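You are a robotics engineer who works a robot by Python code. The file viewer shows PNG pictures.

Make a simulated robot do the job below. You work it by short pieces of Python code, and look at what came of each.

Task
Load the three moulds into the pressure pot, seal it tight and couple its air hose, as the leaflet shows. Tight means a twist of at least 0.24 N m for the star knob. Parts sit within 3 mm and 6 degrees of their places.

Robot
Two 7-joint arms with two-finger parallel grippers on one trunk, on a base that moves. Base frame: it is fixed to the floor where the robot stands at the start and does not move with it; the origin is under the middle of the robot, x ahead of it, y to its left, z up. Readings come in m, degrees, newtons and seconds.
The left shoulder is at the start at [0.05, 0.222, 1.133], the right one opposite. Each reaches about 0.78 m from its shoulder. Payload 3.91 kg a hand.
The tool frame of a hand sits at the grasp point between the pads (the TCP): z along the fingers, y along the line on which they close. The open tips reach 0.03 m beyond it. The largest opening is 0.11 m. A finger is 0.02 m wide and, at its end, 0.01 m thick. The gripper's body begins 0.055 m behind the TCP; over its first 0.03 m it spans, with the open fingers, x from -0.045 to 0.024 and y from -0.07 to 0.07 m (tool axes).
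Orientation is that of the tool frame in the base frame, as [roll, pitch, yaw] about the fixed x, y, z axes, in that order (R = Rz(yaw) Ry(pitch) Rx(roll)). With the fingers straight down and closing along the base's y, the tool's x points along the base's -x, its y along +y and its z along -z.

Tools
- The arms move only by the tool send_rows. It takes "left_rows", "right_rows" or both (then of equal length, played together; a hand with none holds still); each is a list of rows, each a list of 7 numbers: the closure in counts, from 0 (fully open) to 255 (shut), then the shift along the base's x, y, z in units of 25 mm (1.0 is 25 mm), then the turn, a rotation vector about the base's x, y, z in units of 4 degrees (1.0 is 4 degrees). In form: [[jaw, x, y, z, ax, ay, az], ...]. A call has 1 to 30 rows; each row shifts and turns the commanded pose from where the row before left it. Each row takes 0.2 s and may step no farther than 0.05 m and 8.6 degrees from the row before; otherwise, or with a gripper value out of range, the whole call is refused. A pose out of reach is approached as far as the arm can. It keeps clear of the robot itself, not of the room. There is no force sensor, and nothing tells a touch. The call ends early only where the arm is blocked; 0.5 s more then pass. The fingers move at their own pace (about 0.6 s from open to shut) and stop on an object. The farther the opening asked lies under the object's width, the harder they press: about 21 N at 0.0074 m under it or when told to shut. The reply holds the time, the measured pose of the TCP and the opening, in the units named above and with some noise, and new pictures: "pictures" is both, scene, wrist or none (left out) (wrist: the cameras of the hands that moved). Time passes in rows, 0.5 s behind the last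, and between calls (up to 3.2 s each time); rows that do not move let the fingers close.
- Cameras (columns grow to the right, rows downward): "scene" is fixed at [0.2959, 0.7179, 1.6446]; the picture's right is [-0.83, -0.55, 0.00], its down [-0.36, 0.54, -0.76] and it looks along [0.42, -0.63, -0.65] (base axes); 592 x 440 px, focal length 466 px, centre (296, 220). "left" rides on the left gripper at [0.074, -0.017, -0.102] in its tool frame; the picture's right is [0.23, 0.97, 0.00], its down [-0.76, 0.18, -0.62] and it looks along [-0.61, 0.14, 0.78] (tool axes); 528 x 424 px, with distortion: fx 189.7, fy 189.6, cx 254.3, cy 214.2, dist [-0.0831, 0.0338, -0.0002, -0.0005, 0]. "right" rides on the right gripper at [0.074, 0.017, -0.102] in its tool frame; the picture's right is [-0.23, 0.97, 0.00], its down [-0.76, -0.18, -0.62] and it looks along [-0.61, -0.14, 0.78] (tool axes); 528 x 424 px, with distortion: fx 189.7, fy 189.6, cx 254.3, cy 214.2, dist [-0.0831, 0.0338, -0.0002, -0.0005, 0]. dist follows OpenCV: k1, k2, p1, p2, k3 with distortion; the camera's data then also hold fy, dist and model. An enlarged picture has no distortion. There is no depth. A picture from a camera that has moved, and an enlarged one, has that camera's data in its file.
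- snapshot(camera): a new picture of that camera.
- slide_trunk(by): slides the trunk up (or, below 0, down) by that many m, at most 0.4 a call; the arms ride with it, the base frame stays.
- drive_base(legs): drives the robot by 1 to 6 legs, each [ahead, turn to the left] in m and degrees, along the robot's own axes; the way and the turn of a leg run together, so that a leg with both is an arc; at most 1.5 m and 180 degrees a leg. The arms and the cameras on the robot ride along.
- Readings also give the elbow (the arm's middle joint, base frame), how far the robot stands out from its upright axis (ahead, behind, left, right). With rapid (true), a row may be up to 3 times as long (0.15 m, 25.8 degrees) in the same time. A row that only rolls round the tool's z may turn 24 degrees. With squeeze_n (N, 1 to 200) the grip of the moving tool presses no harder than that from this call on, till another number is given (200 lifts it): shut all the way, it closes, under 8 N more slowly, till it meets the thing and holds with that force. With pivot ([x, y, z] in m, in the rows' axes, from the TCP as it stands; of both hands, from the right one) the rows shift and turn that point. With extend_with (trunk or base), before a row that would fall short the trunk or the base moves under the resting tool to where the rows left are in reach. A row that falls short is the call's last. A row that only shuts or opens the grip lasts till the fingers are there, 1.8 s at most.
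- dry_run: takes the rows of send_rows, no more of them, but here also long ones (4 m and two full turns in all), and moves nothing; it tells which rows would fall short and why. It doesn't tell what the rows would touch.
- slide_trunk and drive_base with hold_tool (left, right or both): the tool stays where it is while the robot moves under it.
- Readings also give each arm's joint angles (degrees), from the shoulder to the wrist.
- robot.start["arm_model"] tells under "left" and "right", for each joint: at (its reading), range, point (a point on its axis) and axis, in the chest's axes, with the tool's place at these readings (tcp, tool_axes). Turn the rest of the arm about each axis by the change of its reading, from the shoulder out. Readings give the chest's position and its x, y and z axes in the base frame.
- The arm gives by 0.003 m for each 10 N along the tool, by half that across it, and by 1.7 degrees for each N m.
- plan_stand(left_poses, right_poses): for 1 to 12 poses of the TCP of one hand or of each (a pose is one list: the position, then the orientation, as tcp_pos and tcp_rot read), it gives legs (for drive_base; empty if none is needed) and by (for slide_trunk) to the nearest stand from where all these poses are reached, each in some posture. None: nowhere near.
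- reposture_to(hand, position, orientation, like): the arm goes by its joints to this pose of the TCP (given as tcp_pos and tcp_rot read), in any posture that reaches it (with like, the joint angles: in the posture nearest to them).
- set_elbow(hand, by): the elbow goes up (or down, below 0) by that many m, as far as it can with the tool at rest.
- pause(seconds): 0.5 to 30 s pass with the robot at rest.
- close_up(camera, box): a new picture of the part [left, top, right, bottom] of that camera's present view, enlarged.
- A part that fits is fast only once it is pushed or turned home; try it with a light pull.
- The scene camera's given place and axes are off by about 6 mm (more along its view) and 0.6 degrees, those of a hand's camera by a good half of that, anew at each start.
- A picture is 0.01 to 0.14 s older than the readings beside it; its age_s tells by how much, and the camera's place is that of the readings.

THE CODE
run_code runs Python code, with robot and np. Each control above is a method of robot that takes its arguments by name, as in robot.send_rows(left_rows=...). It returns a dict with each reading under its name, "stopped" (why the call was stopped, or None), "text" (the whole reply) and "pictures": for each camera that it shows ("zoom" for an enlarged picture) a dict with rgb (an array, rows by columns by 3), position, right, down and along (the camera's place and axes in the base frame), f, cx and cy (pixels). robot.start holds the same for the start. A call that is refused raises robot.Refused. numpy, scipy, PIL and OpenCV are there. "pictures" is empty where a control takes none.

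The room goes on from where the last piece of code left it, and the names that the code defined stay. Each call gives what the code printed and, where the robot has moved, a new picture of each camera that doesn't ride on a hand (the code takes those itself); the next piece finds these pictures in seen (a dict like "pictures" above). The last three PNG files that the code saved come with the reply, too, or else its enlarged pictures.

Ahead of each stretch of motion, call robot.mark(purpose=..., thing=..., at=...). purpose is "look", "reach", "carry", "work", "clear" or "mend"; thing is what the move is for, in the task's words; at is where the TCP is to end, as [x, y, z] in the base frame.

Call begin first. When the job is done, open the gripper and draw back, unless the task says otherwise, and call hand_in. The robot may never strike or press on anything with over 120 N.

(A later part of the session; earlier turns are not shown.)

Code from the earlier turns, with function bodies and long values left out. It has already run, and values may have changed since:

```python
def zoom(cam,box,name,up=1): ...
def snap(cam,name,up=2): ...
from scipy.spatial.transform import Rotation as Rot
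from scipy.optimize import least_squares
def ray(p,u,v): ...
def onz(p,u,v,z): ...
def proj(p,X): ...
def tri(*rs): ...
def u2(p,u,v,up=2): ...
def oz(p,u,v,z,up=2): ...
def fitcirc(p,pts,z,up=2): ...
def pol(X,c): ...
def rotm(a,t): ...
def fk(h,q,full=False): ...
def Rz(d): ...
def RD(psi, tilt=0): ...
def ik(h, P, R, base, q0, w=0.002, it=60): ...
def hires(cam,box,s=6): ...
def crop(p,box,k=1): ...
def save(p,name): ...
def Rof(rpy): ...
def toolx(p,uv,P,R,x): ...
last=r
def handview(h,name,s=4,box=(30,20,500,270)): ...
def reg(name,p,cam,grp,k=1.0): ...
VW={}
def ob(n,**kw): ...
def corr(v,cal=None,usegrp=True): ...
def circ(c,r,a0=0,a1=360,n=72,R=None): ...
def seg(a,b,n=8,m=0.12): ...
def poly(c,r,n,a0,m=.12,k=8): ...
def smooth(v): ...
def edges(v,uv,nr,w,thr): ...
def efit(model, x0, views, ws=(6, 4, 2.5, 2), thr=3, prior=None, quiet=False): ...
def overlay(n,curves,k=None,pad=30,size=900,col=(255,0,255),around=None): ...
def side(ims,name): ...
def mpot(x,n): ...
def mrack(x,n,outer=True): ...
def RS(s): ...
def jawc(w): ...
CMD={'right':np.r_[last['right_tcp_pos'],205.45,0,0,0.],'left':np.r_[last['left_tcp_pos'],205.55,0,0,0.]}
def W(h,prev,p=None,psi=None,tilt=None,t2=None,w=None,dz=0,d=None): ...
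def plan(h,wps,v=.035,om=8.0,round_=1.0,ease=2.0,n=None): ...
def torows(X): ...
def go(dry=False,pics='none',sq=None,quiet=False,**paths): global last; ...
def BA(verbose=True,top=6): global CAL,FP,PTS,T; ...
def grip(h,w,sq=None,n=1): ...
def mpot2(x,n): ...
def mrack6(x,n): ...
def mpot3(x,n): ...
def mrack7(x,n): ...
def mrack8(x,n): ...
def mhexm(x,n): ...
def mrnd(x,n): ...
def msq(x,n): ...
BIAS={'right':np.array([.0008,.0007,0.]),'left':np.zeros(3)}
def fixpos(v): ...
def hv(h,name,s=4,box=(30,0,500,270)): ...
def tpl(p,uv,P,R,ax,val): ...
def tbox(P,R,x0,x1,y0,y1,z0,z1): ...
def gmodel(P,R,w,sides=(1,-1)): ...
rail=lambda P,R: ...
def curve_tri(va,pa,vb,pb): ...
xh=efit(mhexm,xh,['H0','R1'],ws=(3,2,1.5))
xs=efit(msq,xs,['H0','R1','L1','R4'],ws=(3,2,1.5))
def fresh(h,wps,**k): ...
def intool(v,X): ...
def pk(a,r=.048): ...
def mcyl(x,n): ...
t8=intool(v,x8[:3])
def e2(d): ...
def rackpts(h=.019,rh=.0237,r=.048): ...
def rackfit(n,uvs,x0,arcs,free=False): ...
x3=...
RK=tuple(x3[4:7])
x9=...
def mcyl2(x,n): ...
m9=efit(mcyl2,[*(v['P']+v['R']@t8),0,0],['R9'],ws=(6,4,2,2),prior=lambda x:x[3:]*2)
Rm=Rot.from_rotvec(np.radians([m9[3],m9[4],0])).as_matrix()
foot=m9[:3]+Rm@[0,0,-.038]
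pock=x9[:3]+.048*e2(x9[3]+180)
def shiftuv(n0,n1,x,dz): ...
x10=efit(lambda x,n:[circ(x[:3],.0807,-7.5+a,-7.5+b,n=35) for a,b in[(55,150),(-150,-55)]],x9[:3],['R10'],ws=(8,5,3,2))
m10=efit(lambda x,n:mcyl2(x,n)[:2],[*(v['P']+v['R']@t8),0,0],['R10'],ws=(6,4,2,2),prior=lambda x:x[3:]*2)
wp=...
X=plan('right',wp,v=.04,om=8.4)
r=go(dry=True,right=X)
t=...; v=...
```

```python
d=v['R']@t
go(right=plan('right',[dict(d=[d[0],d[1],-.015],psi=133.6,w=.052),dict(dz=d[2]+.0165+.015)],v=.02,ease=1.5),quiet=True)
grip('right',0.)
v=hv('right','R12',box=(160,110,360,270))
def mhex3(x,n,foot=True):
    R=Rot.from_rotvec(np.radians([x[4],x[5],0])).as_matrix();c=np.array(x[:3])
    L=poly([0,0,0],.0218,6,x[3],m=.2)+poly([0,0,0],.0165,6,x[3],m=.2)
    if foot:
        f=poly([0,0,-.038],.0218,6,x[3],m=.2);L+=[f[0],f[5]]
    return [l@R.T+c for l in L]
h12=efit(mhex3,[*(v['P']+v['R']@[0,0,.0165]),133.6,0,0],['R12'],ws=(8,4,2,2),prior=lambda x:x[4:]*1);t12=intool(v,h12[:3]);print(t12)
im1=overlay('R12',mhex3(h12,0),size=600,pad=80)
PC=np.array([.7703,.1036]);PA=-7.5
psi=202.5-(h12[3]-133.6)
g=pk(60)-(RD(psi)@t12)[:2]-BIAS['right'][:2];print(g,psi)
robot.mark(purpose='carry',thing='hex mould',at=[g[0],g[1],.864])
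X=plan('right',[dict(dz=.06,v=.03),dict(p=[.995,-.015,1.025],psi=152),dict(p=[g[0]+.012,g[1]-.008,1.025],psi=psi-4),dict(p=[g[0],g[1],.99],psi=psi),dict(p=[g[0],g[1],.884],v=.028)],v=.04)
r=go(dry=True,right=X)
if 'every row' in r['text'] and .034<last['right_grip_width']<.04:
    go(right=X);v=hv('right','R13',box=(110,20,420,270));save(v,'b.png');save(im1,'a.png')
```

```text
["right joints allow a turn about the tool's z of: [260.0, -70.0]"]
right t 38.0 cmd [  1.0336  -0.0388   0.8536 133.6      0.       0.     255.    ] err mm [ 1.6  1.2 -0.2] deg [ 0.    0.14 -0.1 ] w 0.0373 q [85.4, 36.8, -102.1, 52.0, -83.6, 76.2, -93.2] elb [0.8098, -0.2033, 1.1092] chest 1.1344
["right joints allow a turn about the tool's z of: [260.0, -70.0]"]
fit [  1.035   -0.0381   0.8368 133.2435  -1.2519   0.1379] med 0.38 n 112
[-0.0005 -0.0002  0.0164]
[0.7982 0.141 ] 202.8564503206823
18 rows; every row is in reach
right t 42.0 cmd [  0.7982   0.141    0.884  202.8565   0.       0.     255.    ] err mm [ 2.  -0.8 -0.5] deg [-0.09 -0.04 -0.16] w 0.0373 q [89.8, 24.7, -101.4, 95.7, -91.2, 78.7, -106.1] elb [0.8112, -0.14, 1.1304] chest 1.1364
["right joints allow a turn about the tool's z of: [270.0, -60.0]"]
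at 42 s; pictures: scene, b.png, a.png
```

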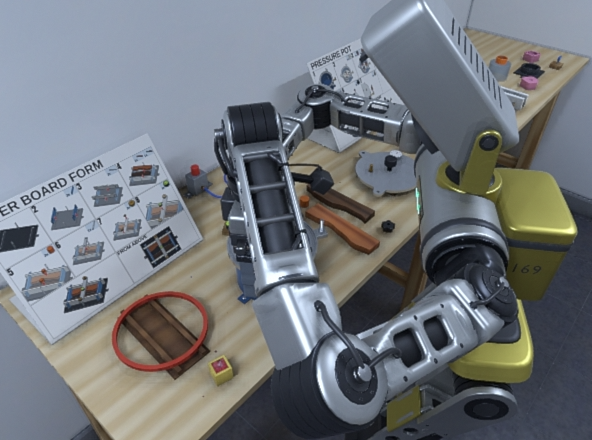

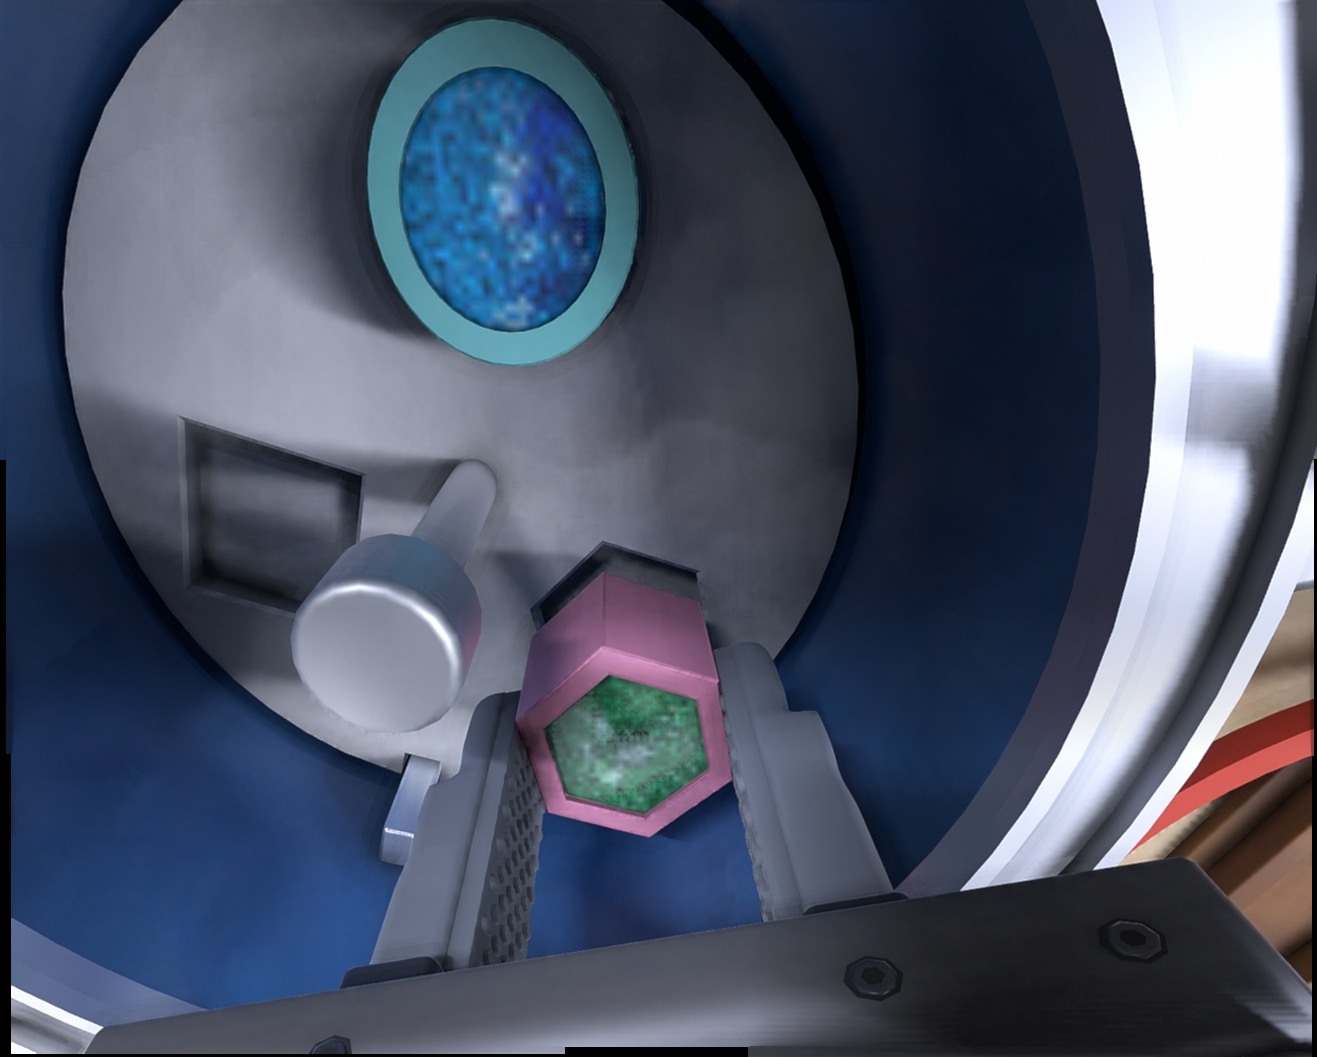

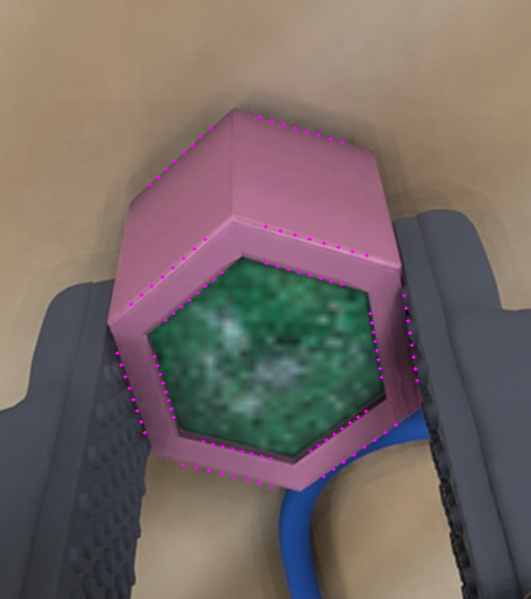

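```python
x13=rackfit('R13',[None,(184,586),(178,415),(364,474),None,None,(530,609),(603,541),(699,571),None],[.77,.1033,.818,-7.5],[(70,160),(-125,-25)])
h13=efit(mhex3,[*(v['P']+v['R']@t12),202.5,0,0],['R13'],ws=(6,4,2,2),prior=lambda x:x[4:]*1)
Rm=Rot.from_rotvec(np.radians([h13[4],h13[5],0])).as_matrix();foot=h13[:3]+Rm@[0,0,-.038];pock=x13[:3]+.048*e2(x13[3]+60)
print('diff',(pock-foot)*1e3,'yaw',x13[3]+210-h13[3],intool(v,h13[:3]))
rm=efit(lambda x,n:[circ(x[:3],.0199),circ(x[:3],.0151)],[*pk(180),.8475],['R13'],ws=(8,4,2,2));print('round vs pocket',(rm-x13[:3]-.048*e2(x13[3]+180))*1e3)
side([overlay('R13',mhex3(h13,0)+poly(pock,RK[1],6,x13[3]+30,m=0),size=800)],'a.png')
```

```text
fit [ 0.7704  0.1025  0.8166 -7.3742] med 0.22 n 73
corner res [-0.7  1.9 -1.4  0.1  0.7 -0.   0.8  0.8 -0.7  1.3  0.3  1.8]
fit [  0.7998   0.1407   0.8668 202.3449  -0.5572  -0.8779] med 0.36 n 113
diff [ -0.8987   0.3306 -12.2166] yaw 0.2809915932375304 [-0.0001 -0.0003  0.0168]
fit [0.7233 0.1083 0.8463] med 0.21 n 123
round vs pocket [ 0.5546 -0.4401 29.6283]
at 42 s; pictures: a.png
```

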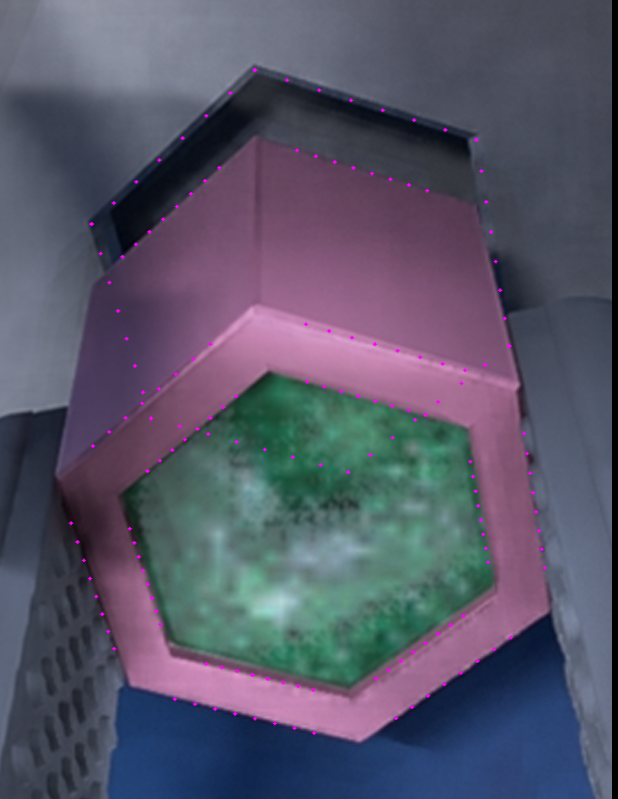

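```python
go(right=plan('right',[dict(d=[-.0007,.0003,-.008],psi=CMD['right'][3]+.25,v=.008),dict(dz=-.0124,v=.005)],ease=1))
v=hv('right','R14',box=(110,20,420,270))
x14=efit(lambda x,n:[circ(x[:3],.0807,-7.5+a,-7.5+b,n=35) for a,b in[(70,150),(-115,-35)]],x13[:3],['R14'],ws=(8,5,3,2))
h14=efit(lambda x,n:mhex3(x,n,False),[*(v['P']+v['R']@t12),202.5,0,0],['R14'],ws=(6,4,2,2),prior=lambda x:x[4:]*2)
print('top above rack',(h14[:3]-(x14+.048*e2(60-7.4)))*1e3,intool(v,h14[:3]))
save(v,'a.png')
def mgas(x,n):
    c=np.array(x[:3]);return [circ(c,x[3],n=120),circ(c,x[4],n=120)]
xg=efit(mgas,[*onz(corr(VW['zs2']),487,382,.828),.09,.098],['H0','L1','R1','R4'],ws=(12,8,5,3,2))
side([overlay(n,mgas(xg,0),size=800) for n in('H0','L1')],'b.png')
```

```text
right t 43.3 cmd [  0.7975   0.1413   0.8636 203.1065   0.       0.     255.    ] err mm [0.8 0.9 0. ] deg [-0.18 -0.08  0.09] w 0.0373 q [87.7, 24.2, -102.6, 94.9, -93.3, 76.8, -106.4] elb [0.8144, -0.1367, 1.1188] chest 1.1364
["right joints allow a turn about the tool's z of: [280.0, -60.0]"]
fit [0.7702 0.1039 0.8171] med 0.19 n 58
fit [  0.7978   0.142    0.848  203.1565  -0.8926   0.6244] med 0.36 n 97
top above rack [-1.5434 -0.0725 30.8564] [0.0006 0.0003 0.0154]
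fit [0.8621 0.3799 0.827  0.094  0.094 ] med 0.58 n 524
at 43 s; pictures: scene, a.png, b.png
```

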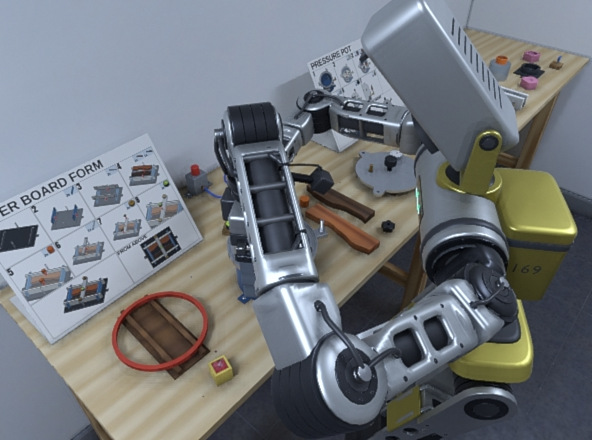

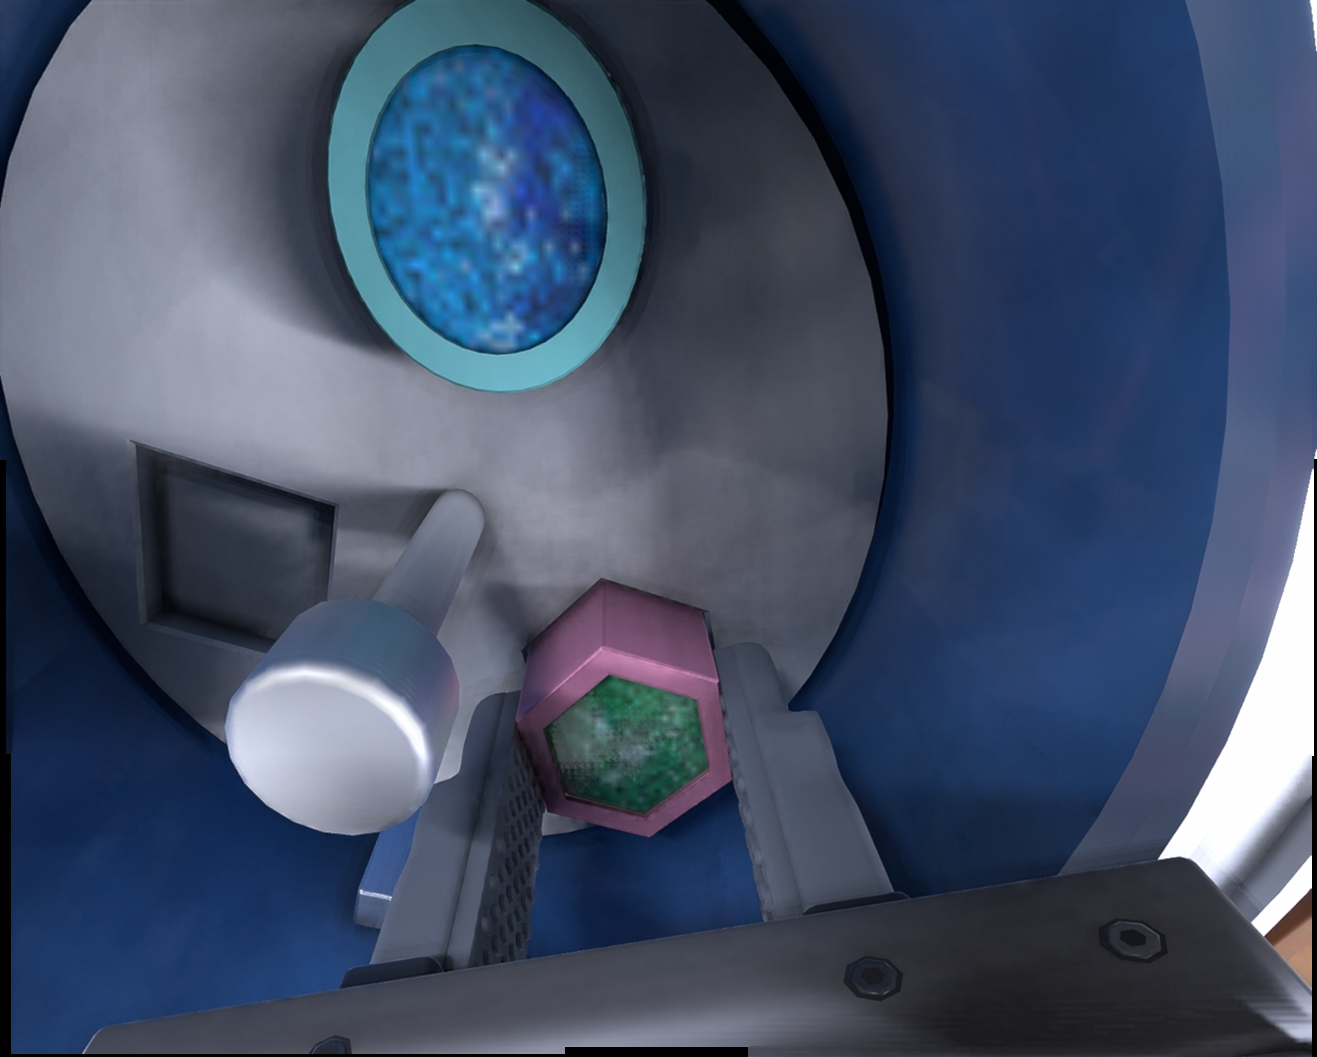

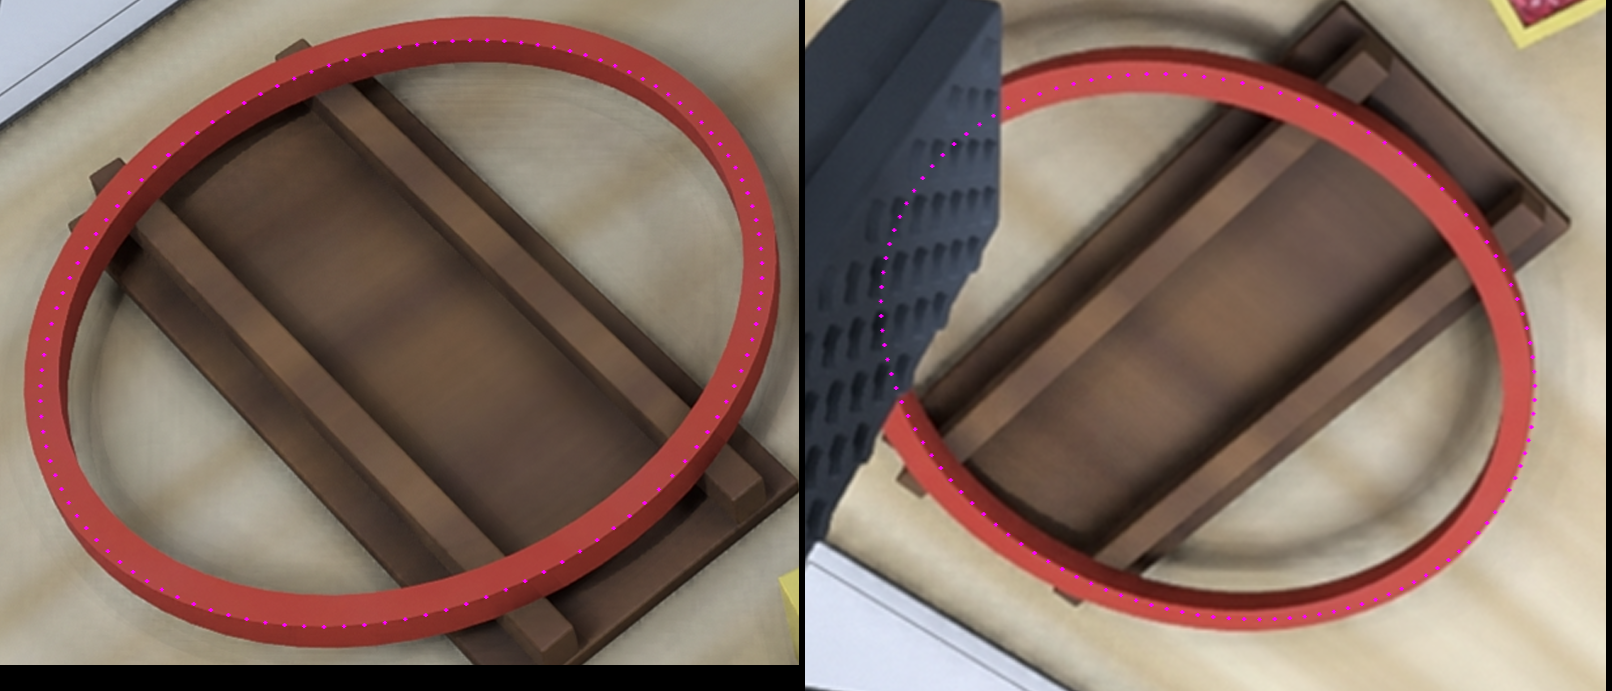

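```python
robot.mark(purpose='clear',thing='hex mould',at=[.75,-.17,1.13])
grip('right',.044)
robot.mark(purpose='reach',thing='square mould',at=[.6976,.3795,.853])
XR=plan('right',[dict(dz=.085,v=.028),dict(dz=.05,w=.05),dict(p=[.75,-.17,1.13],psi=198,w=.06)],v=.04)
XL=plan('left',[dict(p=[.6976,.3795,.99],psi=160,w=.06),dict(p=[.6976,.3795,.90],psi=155.9,w=.055,v=.025)],v=.035,n=len(XR)-1)
r=go(dry=True,right=XR,left=XL)
if 'every row' in r['text']:
    go(right=XR,left=XL)
    v=hv('left','L6',box=(110,20,420,270))
    s6=efit(lambda x,n:poly(x[:3],.0173*2**.5,4,x[3]+45,m=.15)+poly(x[:3],.0131*2**.5,4,x[3]+45,m=.15),xs[:4],['L6'],ws=(12,6,3,2),prior=lambda x:(x[2]-.8372)*3e3)
    t=intool(v,s6[:3]);print(t)
    side([overlay('L6',poly(s6[:3],.0173*2**.5,4,s6[3]+45)+poly(s6[:3],.0131*2**.5,4,s6[3]+45),size=900,pad=300)],'a.png')
    v2=hv('right','R15',box=(250,20,528,250));save(v2,'b.png')
```

```text
right t 43.9 cmd [  0.7975   0.1413   0.8636 203.1065   0.       0.     153.1851] err mm [0.8 1.  0. ] deg [-0.18 -0.08  0.09] w 0.0439 q [87.7, 24.2, -102.6, 94.9, -93.3, 76.8, -106.4] elb [0.8144, -0.1367, 1.1188] chest 1.1364
["right joints allow a turn about the tool's z of: [280.0, -60.0]"]
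15 rows; every row is in reach
right t 47.7 cmd [  0.75    -0.17     1.13   198.       0.       0.     116.1615] err mm [ 1.9 -1.  -0.9] deg [0.1  0.03 0.2 ] w 0.0591 q [156.9, 81.5, -117.2, 125.9, -57.8, 115.3, -123.1] elb [0.6716, -0.4117, 1.1858] chest 1.133
left t 47.7 cmd [  0.6976   0.3795   0.9    155.9      0.       0.     127.7314] err mm [ 1.2  0.3 -1.2] deg [ 0.09 -0.04  0.3 ] w 0.0556 q [92.2, 44.2, -101.0, 101.1, 89.7, -80.5, 7.5] elb [0.4458, 0.5085, 1.1388] chest 1.133
["left joints allow a turn about the tool's z of: [170.0, -160.0]", "right joints allow a turn about the tool's z of: [290.0, -50.0]"]
fit [  0.6971   0.3802   0.8372 -23.9081] med 0.43 n 65
[ 0.0014 -0.      0.0623]
at 48 s; pictures: scene, a.png, b.png
```

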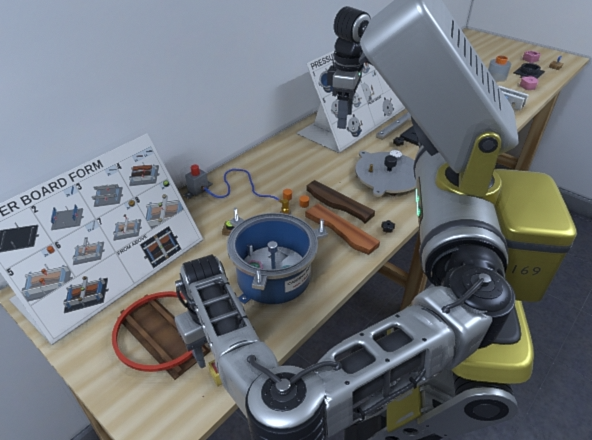

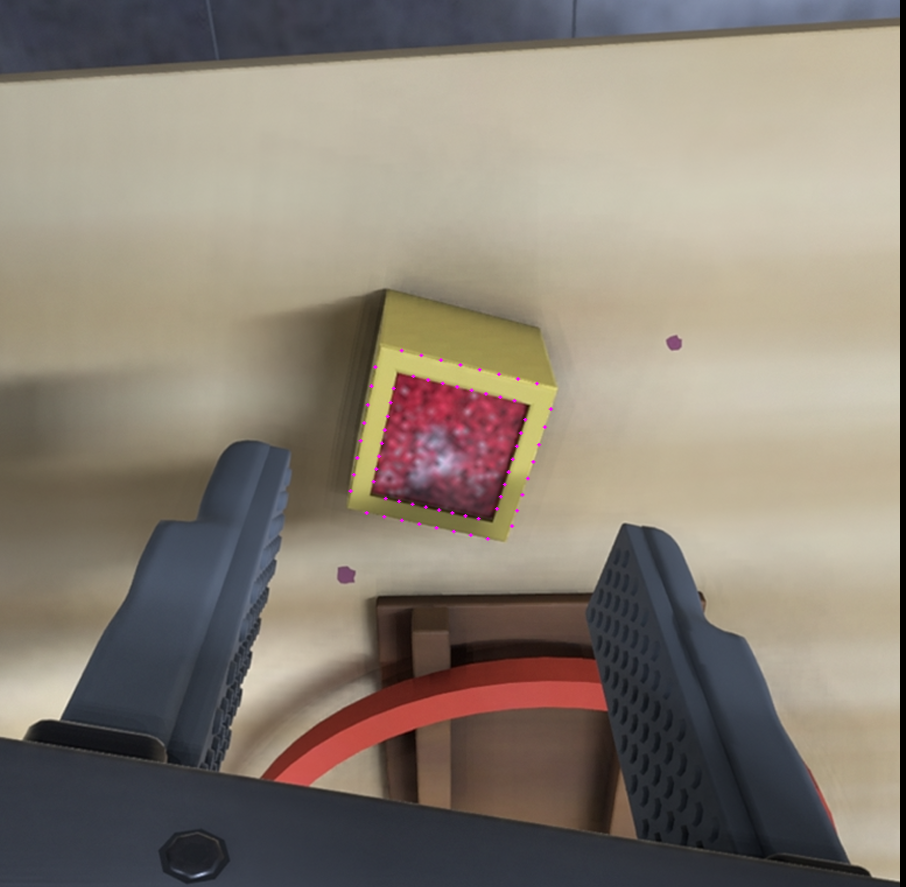

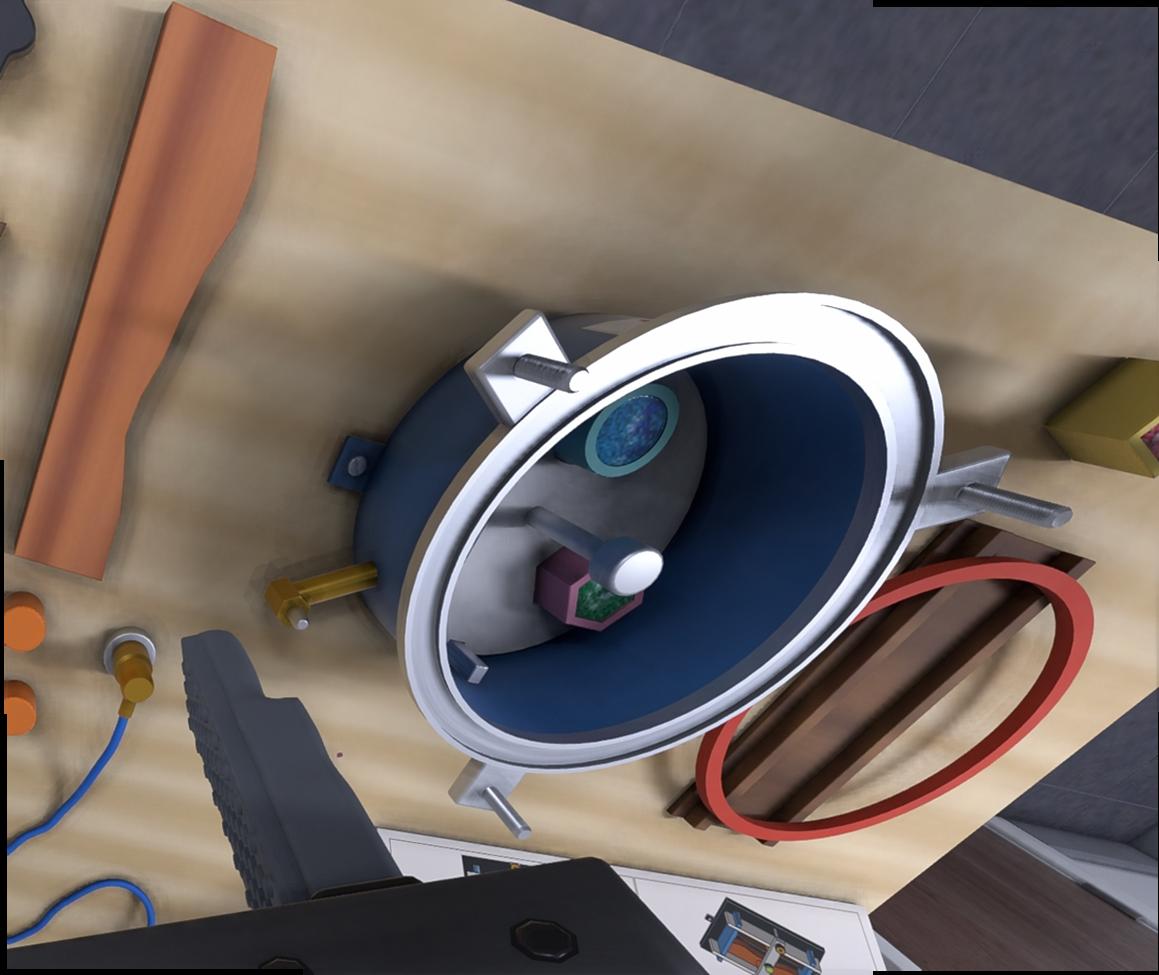

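```python
d=v['R']@t
go(left=plan('left',[dict(d=[d[0],d[1],-.015],w=.048),dict(dz=d[2]+.0165+.015)],v=.02,ease=1.5),quiet=True)
grip('left',0.)
v=hv('left','L7',box=(160,110,360,270))
def msq3(x,n,foot=True):
    R=Rot.from_rotvec(np.radians([x[4],x[5],0])).as_matrix();c=np.array(x[:3])
    L=poly([0,0,0],.0173*2**.5,4,x[3]-45,m=.15)+poly([0,0,0],.0131*2**.5,4,x[3]-45,m=.15)
    if foot: L+=[poly([0,0,-.038],.0173*2**.5,4,x[3]-45,m=.1,k=16)[0]]
    return [l@R.T+c for l in L]
s7=efit(msq3,[*(v['P']+v['R']@[0,0,.0165]),156,0,0],['L7'],ws=(8,4,2,2),prior=lambda x:x[4:]*1);t7=intool(v,s7[:3]);print(t7)
im1=overlay('L7',msq3(s7,0),size=600,pad=80)
psi=82.6-(s7[3]-CMD['left'][3])
g=pk(-60)-(RD(psi)@t7)[:2]-[.0005,0];print(g,psi)
robot.mark(purpose='carry',thing='square mould',at=[g[0],g[1],.864])
X=plan('left',[dict(dz=.06,v=.03),dict(p=[.705,.33,1.025],psi=137),dict(p=[g[0]-.004,g[1]+.012,1.025],psi=psi+4),dict(p=[g[0],g[1],.99],psi=psi),dict(p=[g[0],g[1],.884],v=.028)],v=.04)
r=go(dry=True,left=X)
if 'every row' in r['text'] and .03<last['left_grip_width']<.037:
    go(left=X);v=hv('left','L8',box=(110,20,420,270));save(im1,'a.png');save(v,'b.png')
```

```text
["left joints allow a turn about the tool's z of: [180.0, -160.0]"]
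left t 49.8 cmd [  0.6963   0.3802   0.8542 155.9      0.       0.     255.    ] err mm [-0.1 -0.1 -1.6] deg [ 0.09 -0.04  0.2 ] w 0.0341 q [86.8, 43.5, -102.7, 99.5, 85.1, -75.8, 7.4] elb [0.4488, 0.5075, 1.1162] chest 1.1331
["left joints allow a turn about the tool's z of: [180.0, -160.0]"]
fit [  0.6967   0.3798   0.8371 156.232   -0.1292  -0.5208] med 0.22 n 80
[-0.0006 -0.0002  0.0161]
[0.7885 0.0598] 82.26801724391754
19 rows; every row is in reach
left t 54.0 cmd [  0.7885   0.0598   0.884   82.268    0.       0.     255.    ] err mm [-0.6 -0.8  0.7] deg [-0.1   0.01 -0.07] w 0.0341 q [88.0, -11.9, -99.1, 70.6, 91.1, -81.1, -40.7] elb [0.615, 0.2889, 1.1191] chest 1.1305
["left joints allow a turn about the tool's z of: [130.0, -210.0]"]
at 54 s; pictures: scene, a.png, b.png
```

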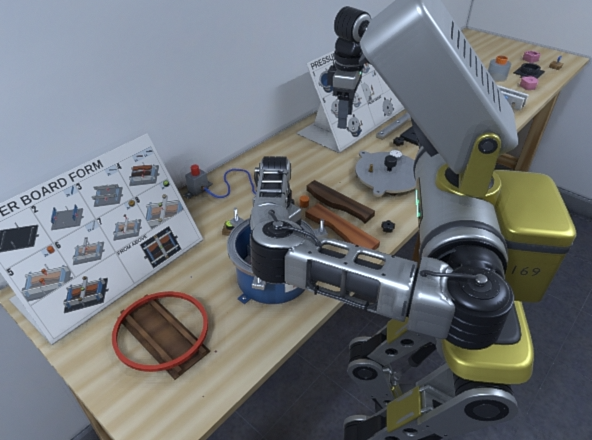

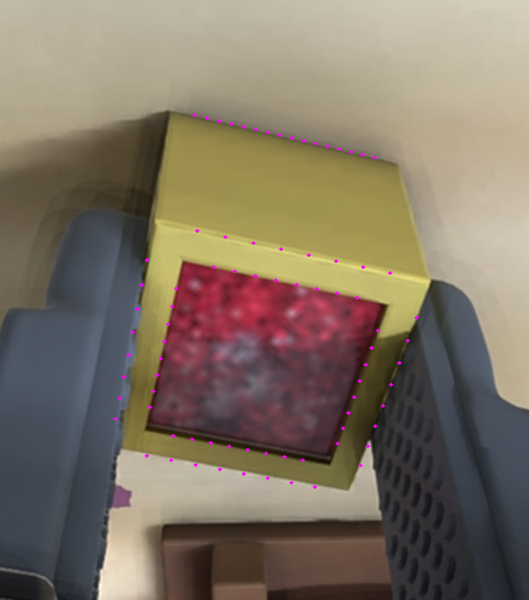

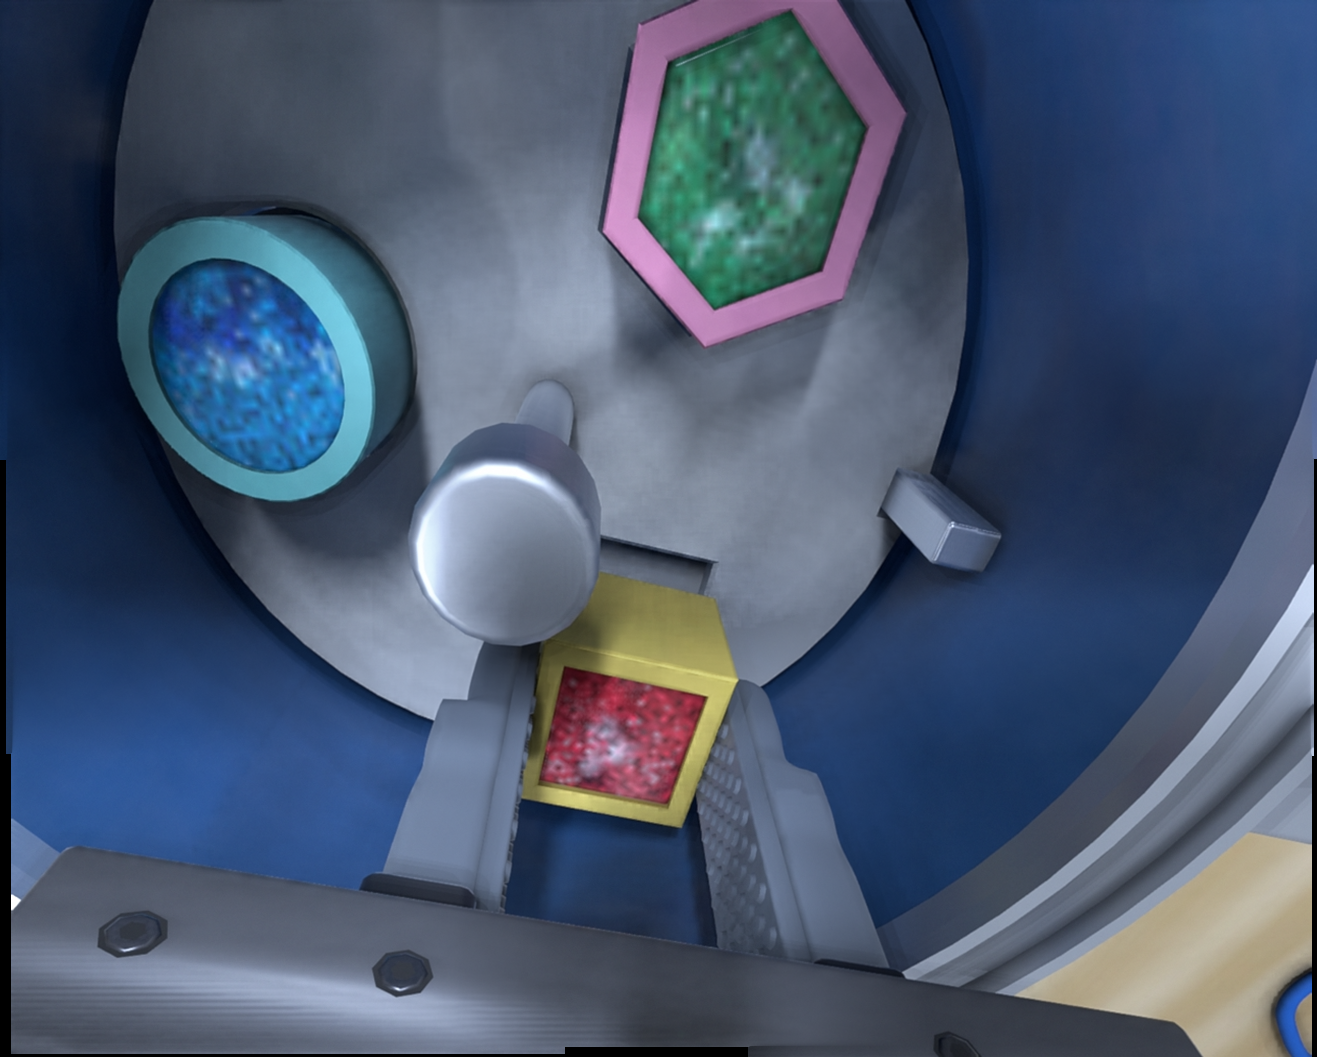

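```python
c=corr(v)
def prr(x):
    P=rackpts(*RK)[[0]]@Rz(x[3]).T+x[:3];return np.r_[(proj(c,P)-[717,561]).ravel(),(x[3]+7.45)*8]
arcs=[(12,45),(135,150),(-150,-110),(-32,-10),(120,160)]
x8r=efit(lambda x,n:[circ(x[:3],.0807,x[3]+a,x[3]+b,n=14) for a,b in arcs],[*PC,.8175,-7.45],['L8'],ws=(10,5,3,2),prior=prr);print(prr(x8r))
s8=efit(msq3,[*(v['P']+v['R']@t7),82.5,0,0],['L8'],ws=(6,4,2,2),prior=lambda x:x[4:]*1)
Rm=Rot.from_rotvec(np.radians([s8[4],s8[5],0])).as_matrix();foot=s8[:3]+Rm@[0,0,-.038];pock=x8r[:3]+.048*e2(x8r[3]-60)
print('diff',(pock-foot)*1e3,'yaw',x8r[3]+90-s8[3],intool(v,s8[:3]))
rm=efit(lambda x,n:[circ(x[:3],.0199),circ(x[:3],.0151)],[*pk(180),.8475],['L8'],ws=(8,4,2,2));print('round',(rm-x8r[:3]-.048*e2(x8r[3]+180))*1e3)
hm=efit(lambda x,n:mhex3(x,n,False),[*pk(60),.8475,22.5,0,0],['L8'],ws=(10,5,2,2),prior=lambda x:x[4:]*2);print('hex',(hm[:3]-x8r[:3]-.048*e2(x8r[3]+60))*1e3)
side([overlay('L8',msq3(s8,0)+poly(pock,RK[0]*2**.5,4,x8r[3]+45,m=0)+[circ(x8r[:3],.0807)],size=1100)],'a.png')
```

```text
fit [ 0.7694  0.1035  0.8172 -7.4522] med 0.16 n 50
[ 0.2072  2.6199 -0.0173]
fit [ 0.7879  0.0581  0.8678 82.5658 -0.9529 -0.0994] med 0.34 n 78
diff [ -0.2516   1.622  -12.5781] yaw -0.01796016347968532 [-0.0011 -0.0002  0.0166]
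fit [0.7225 0.1089 0.8469] med 0.55 n 132
round [ 0.7366 -0.762  29.7313]
fit [ 0.7976  0.1412  0.8503 23.664  12.9887 -1.7245] med 0.43 n 70
hex [-0.9133 -0.3834 33.0541]
at 54 s; pictures: a.png
```

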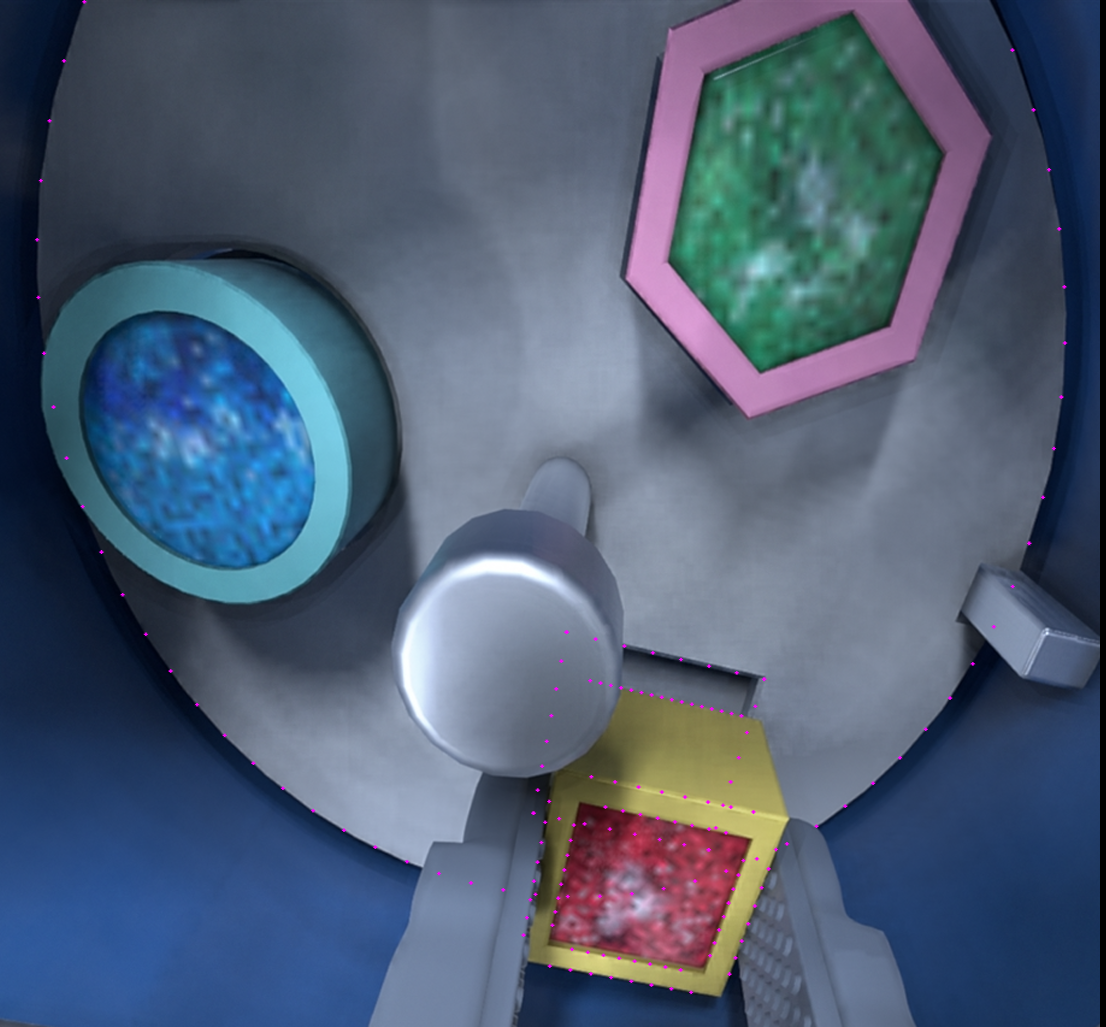

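```python
U=np.array([(640,25),(603,229),(706,347),(843,297),(907,111),(668,62),(638,218),(716,310),(823,271),(868,127),(791,9)],float)
def hp(x):
    R=Rot.from_rotvec(np.radians([x[4],x[5],0])).as_matrix()
    P=[.0218*e2(x[3]+a) for a in(120,180,240,300,0)]+[.0165*e2(x[3]+a) for a in(120,180,240,300,0,60)]
    return (proj(c,np.array(P)@R.T+x[:3])-U).ravel()
rr=least_squares(hp,[*pk(60),.8475,22.5,0,0],x_scale=[1e-3]*3+[1]*3);print(rr.x,np.abs(rr.fun).max(),(rr.x[:3]-x8r[:3]-.048*e2(x8r[3]+60))*1e3)
go(left=plan('left',[dict(d=[-.0002,.0016,-.008],v=.008),dict(dz=-.0126,v=.005)],ease=1))
v=hv('left','L9',box=(110,20,420,270))
x9l=efit(lambda x,n:[circ(x[:3],.0807,-7.45+a,-7.45+b,n=14) for a,b in arcs],x8r[:3],['L9'],ws=(10,5,3,2))
s9=efit(lambda x,n:msq3(x,n,False),[*(v['P']+v['R']@t7),82.5,0,0],['L9'],ws=(6,4,2,2),prior=lambda x:x[4:]*2)
print('top above rack',(s9[:3]-(x9l+.048*e2(-60-7.45)))*1e3,intool(v,s9[:3]))
save(v,'a.png')
```

```text
[ 0.798   0.1416  0.8462 23.1686 -1.8118 -0.1989] 1.6336508877626557 [-0.5867  0.0092 28.9602]
left t 55.3 cmd [  0.7883   0.0614   0.8634  82.268    0.       0.     255.    ] err mm [1.7 0.5 0.3] deg [-0.2   0.03 -0.07] w 0.0341 q [85.7, -11.9, -100.5, 69.7, 89.5, -79.4, -41.3] elb [0.6165, 0.2878, 1.104] chest 1.1305
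["left joints allow a turn about the tool's z of: [130.0, -210.0]"]
fit [0.7698 0.1039 0.817 ] med 0.17 n 46
fit [ 0.7889  0.0596  0.8456 82.2855 -1.5346  0.2011] med 0.33 n 55
top above rack [ 0.6343  0.1048 28.6569] [-0.0016  0.0002  0.0179]
at 55 s; pictures: scene, a.png
```

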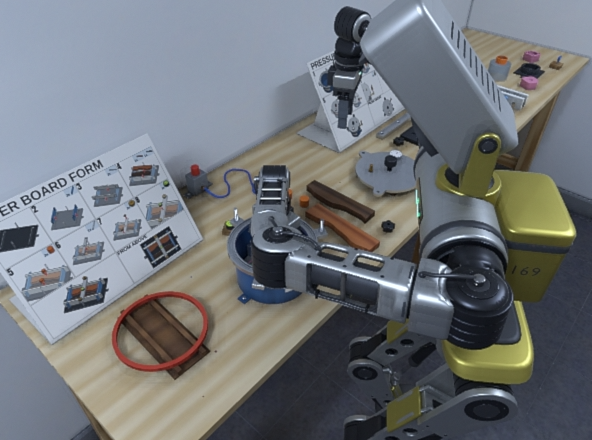

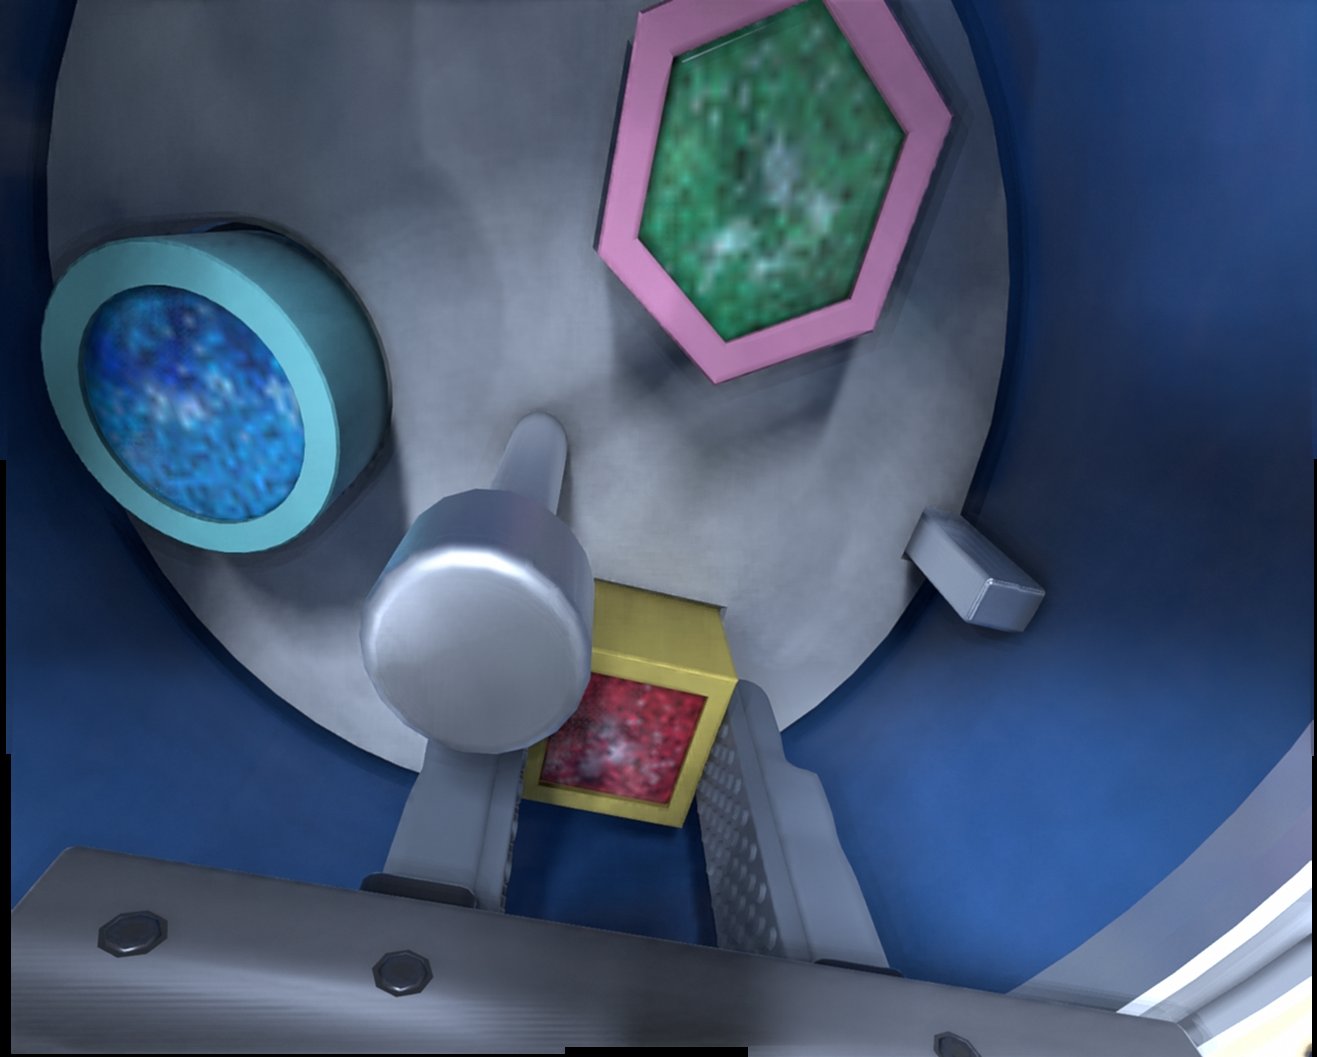

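```python
def azi(n,c):
    d=corr(VW[n])['position'][:2]-np.array(c)[:2];return np.degrees(np.arctan2(d[1],d[0]))
def mgas(x,n):
    c=np.array(x[:3]);a=azi(n,c);b=c-[0,0,x[5]]
    return [circ(c,x[3],n=120),circ(c,x[4],n=120),circ(b,x[4],a-55,a+55,n=40),circ(b,x[3],a+125,a+235,n=40)]
g0=fitcirc(corr(VW['zs2']),[(146,440),(822,330),(560,115),(420,662),(300,205),(720,165)],.829,up=1);print(g0)
xg=efit(mgas,[*g0[0][:2],.829,.090,.098,.008],['H0','L1','R1','R4'],ws=(5,4,3,2))
side([overlay(n,mgas(xg,n),size=800) for n in('H0','L1')],'a.png')
c=corr(VW['H0']);a=azi('H0',PC)
side([overlay('H0',[circ([*PC,.9109],r,a+165,a+195,n=8) for r in(.085,.088,.1,.103)]+[circ([*PC,.9109-d],.1,a+170+i*4,a+173+i*4,n=3) for i,d in enumerate((.003,.004,.005,.006,.007))],size=900,pad=15),
      overlay('H0',[circ([*PC,.9109],r,a+15,a+45,n=8) for r in(.085,.088,.1,.103)]+[circ([*PC,.9109-d],.088,a+20+i*4,a+23+i*4,n=3) for i,d in enumerate((.003,.004,.005,.006,.007))],size=900,pad=15)],'b.png')
side([overlay('R4',[circ([*PC,.911],r,-30,15,n=8) for r in(.085,.088,.1,.103)],size=1000,pad=35)],'c.png')
```

```text
(array([0.8633, 0.3781, 0.0974]), np.float64(0.0016465208342073129))
fit [0.8657 0.3769 0.827  0.0894 0.0983 0.0097] med 0.25 n 1058
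at 55 s; pictures: a.png, b.png, c.png
```

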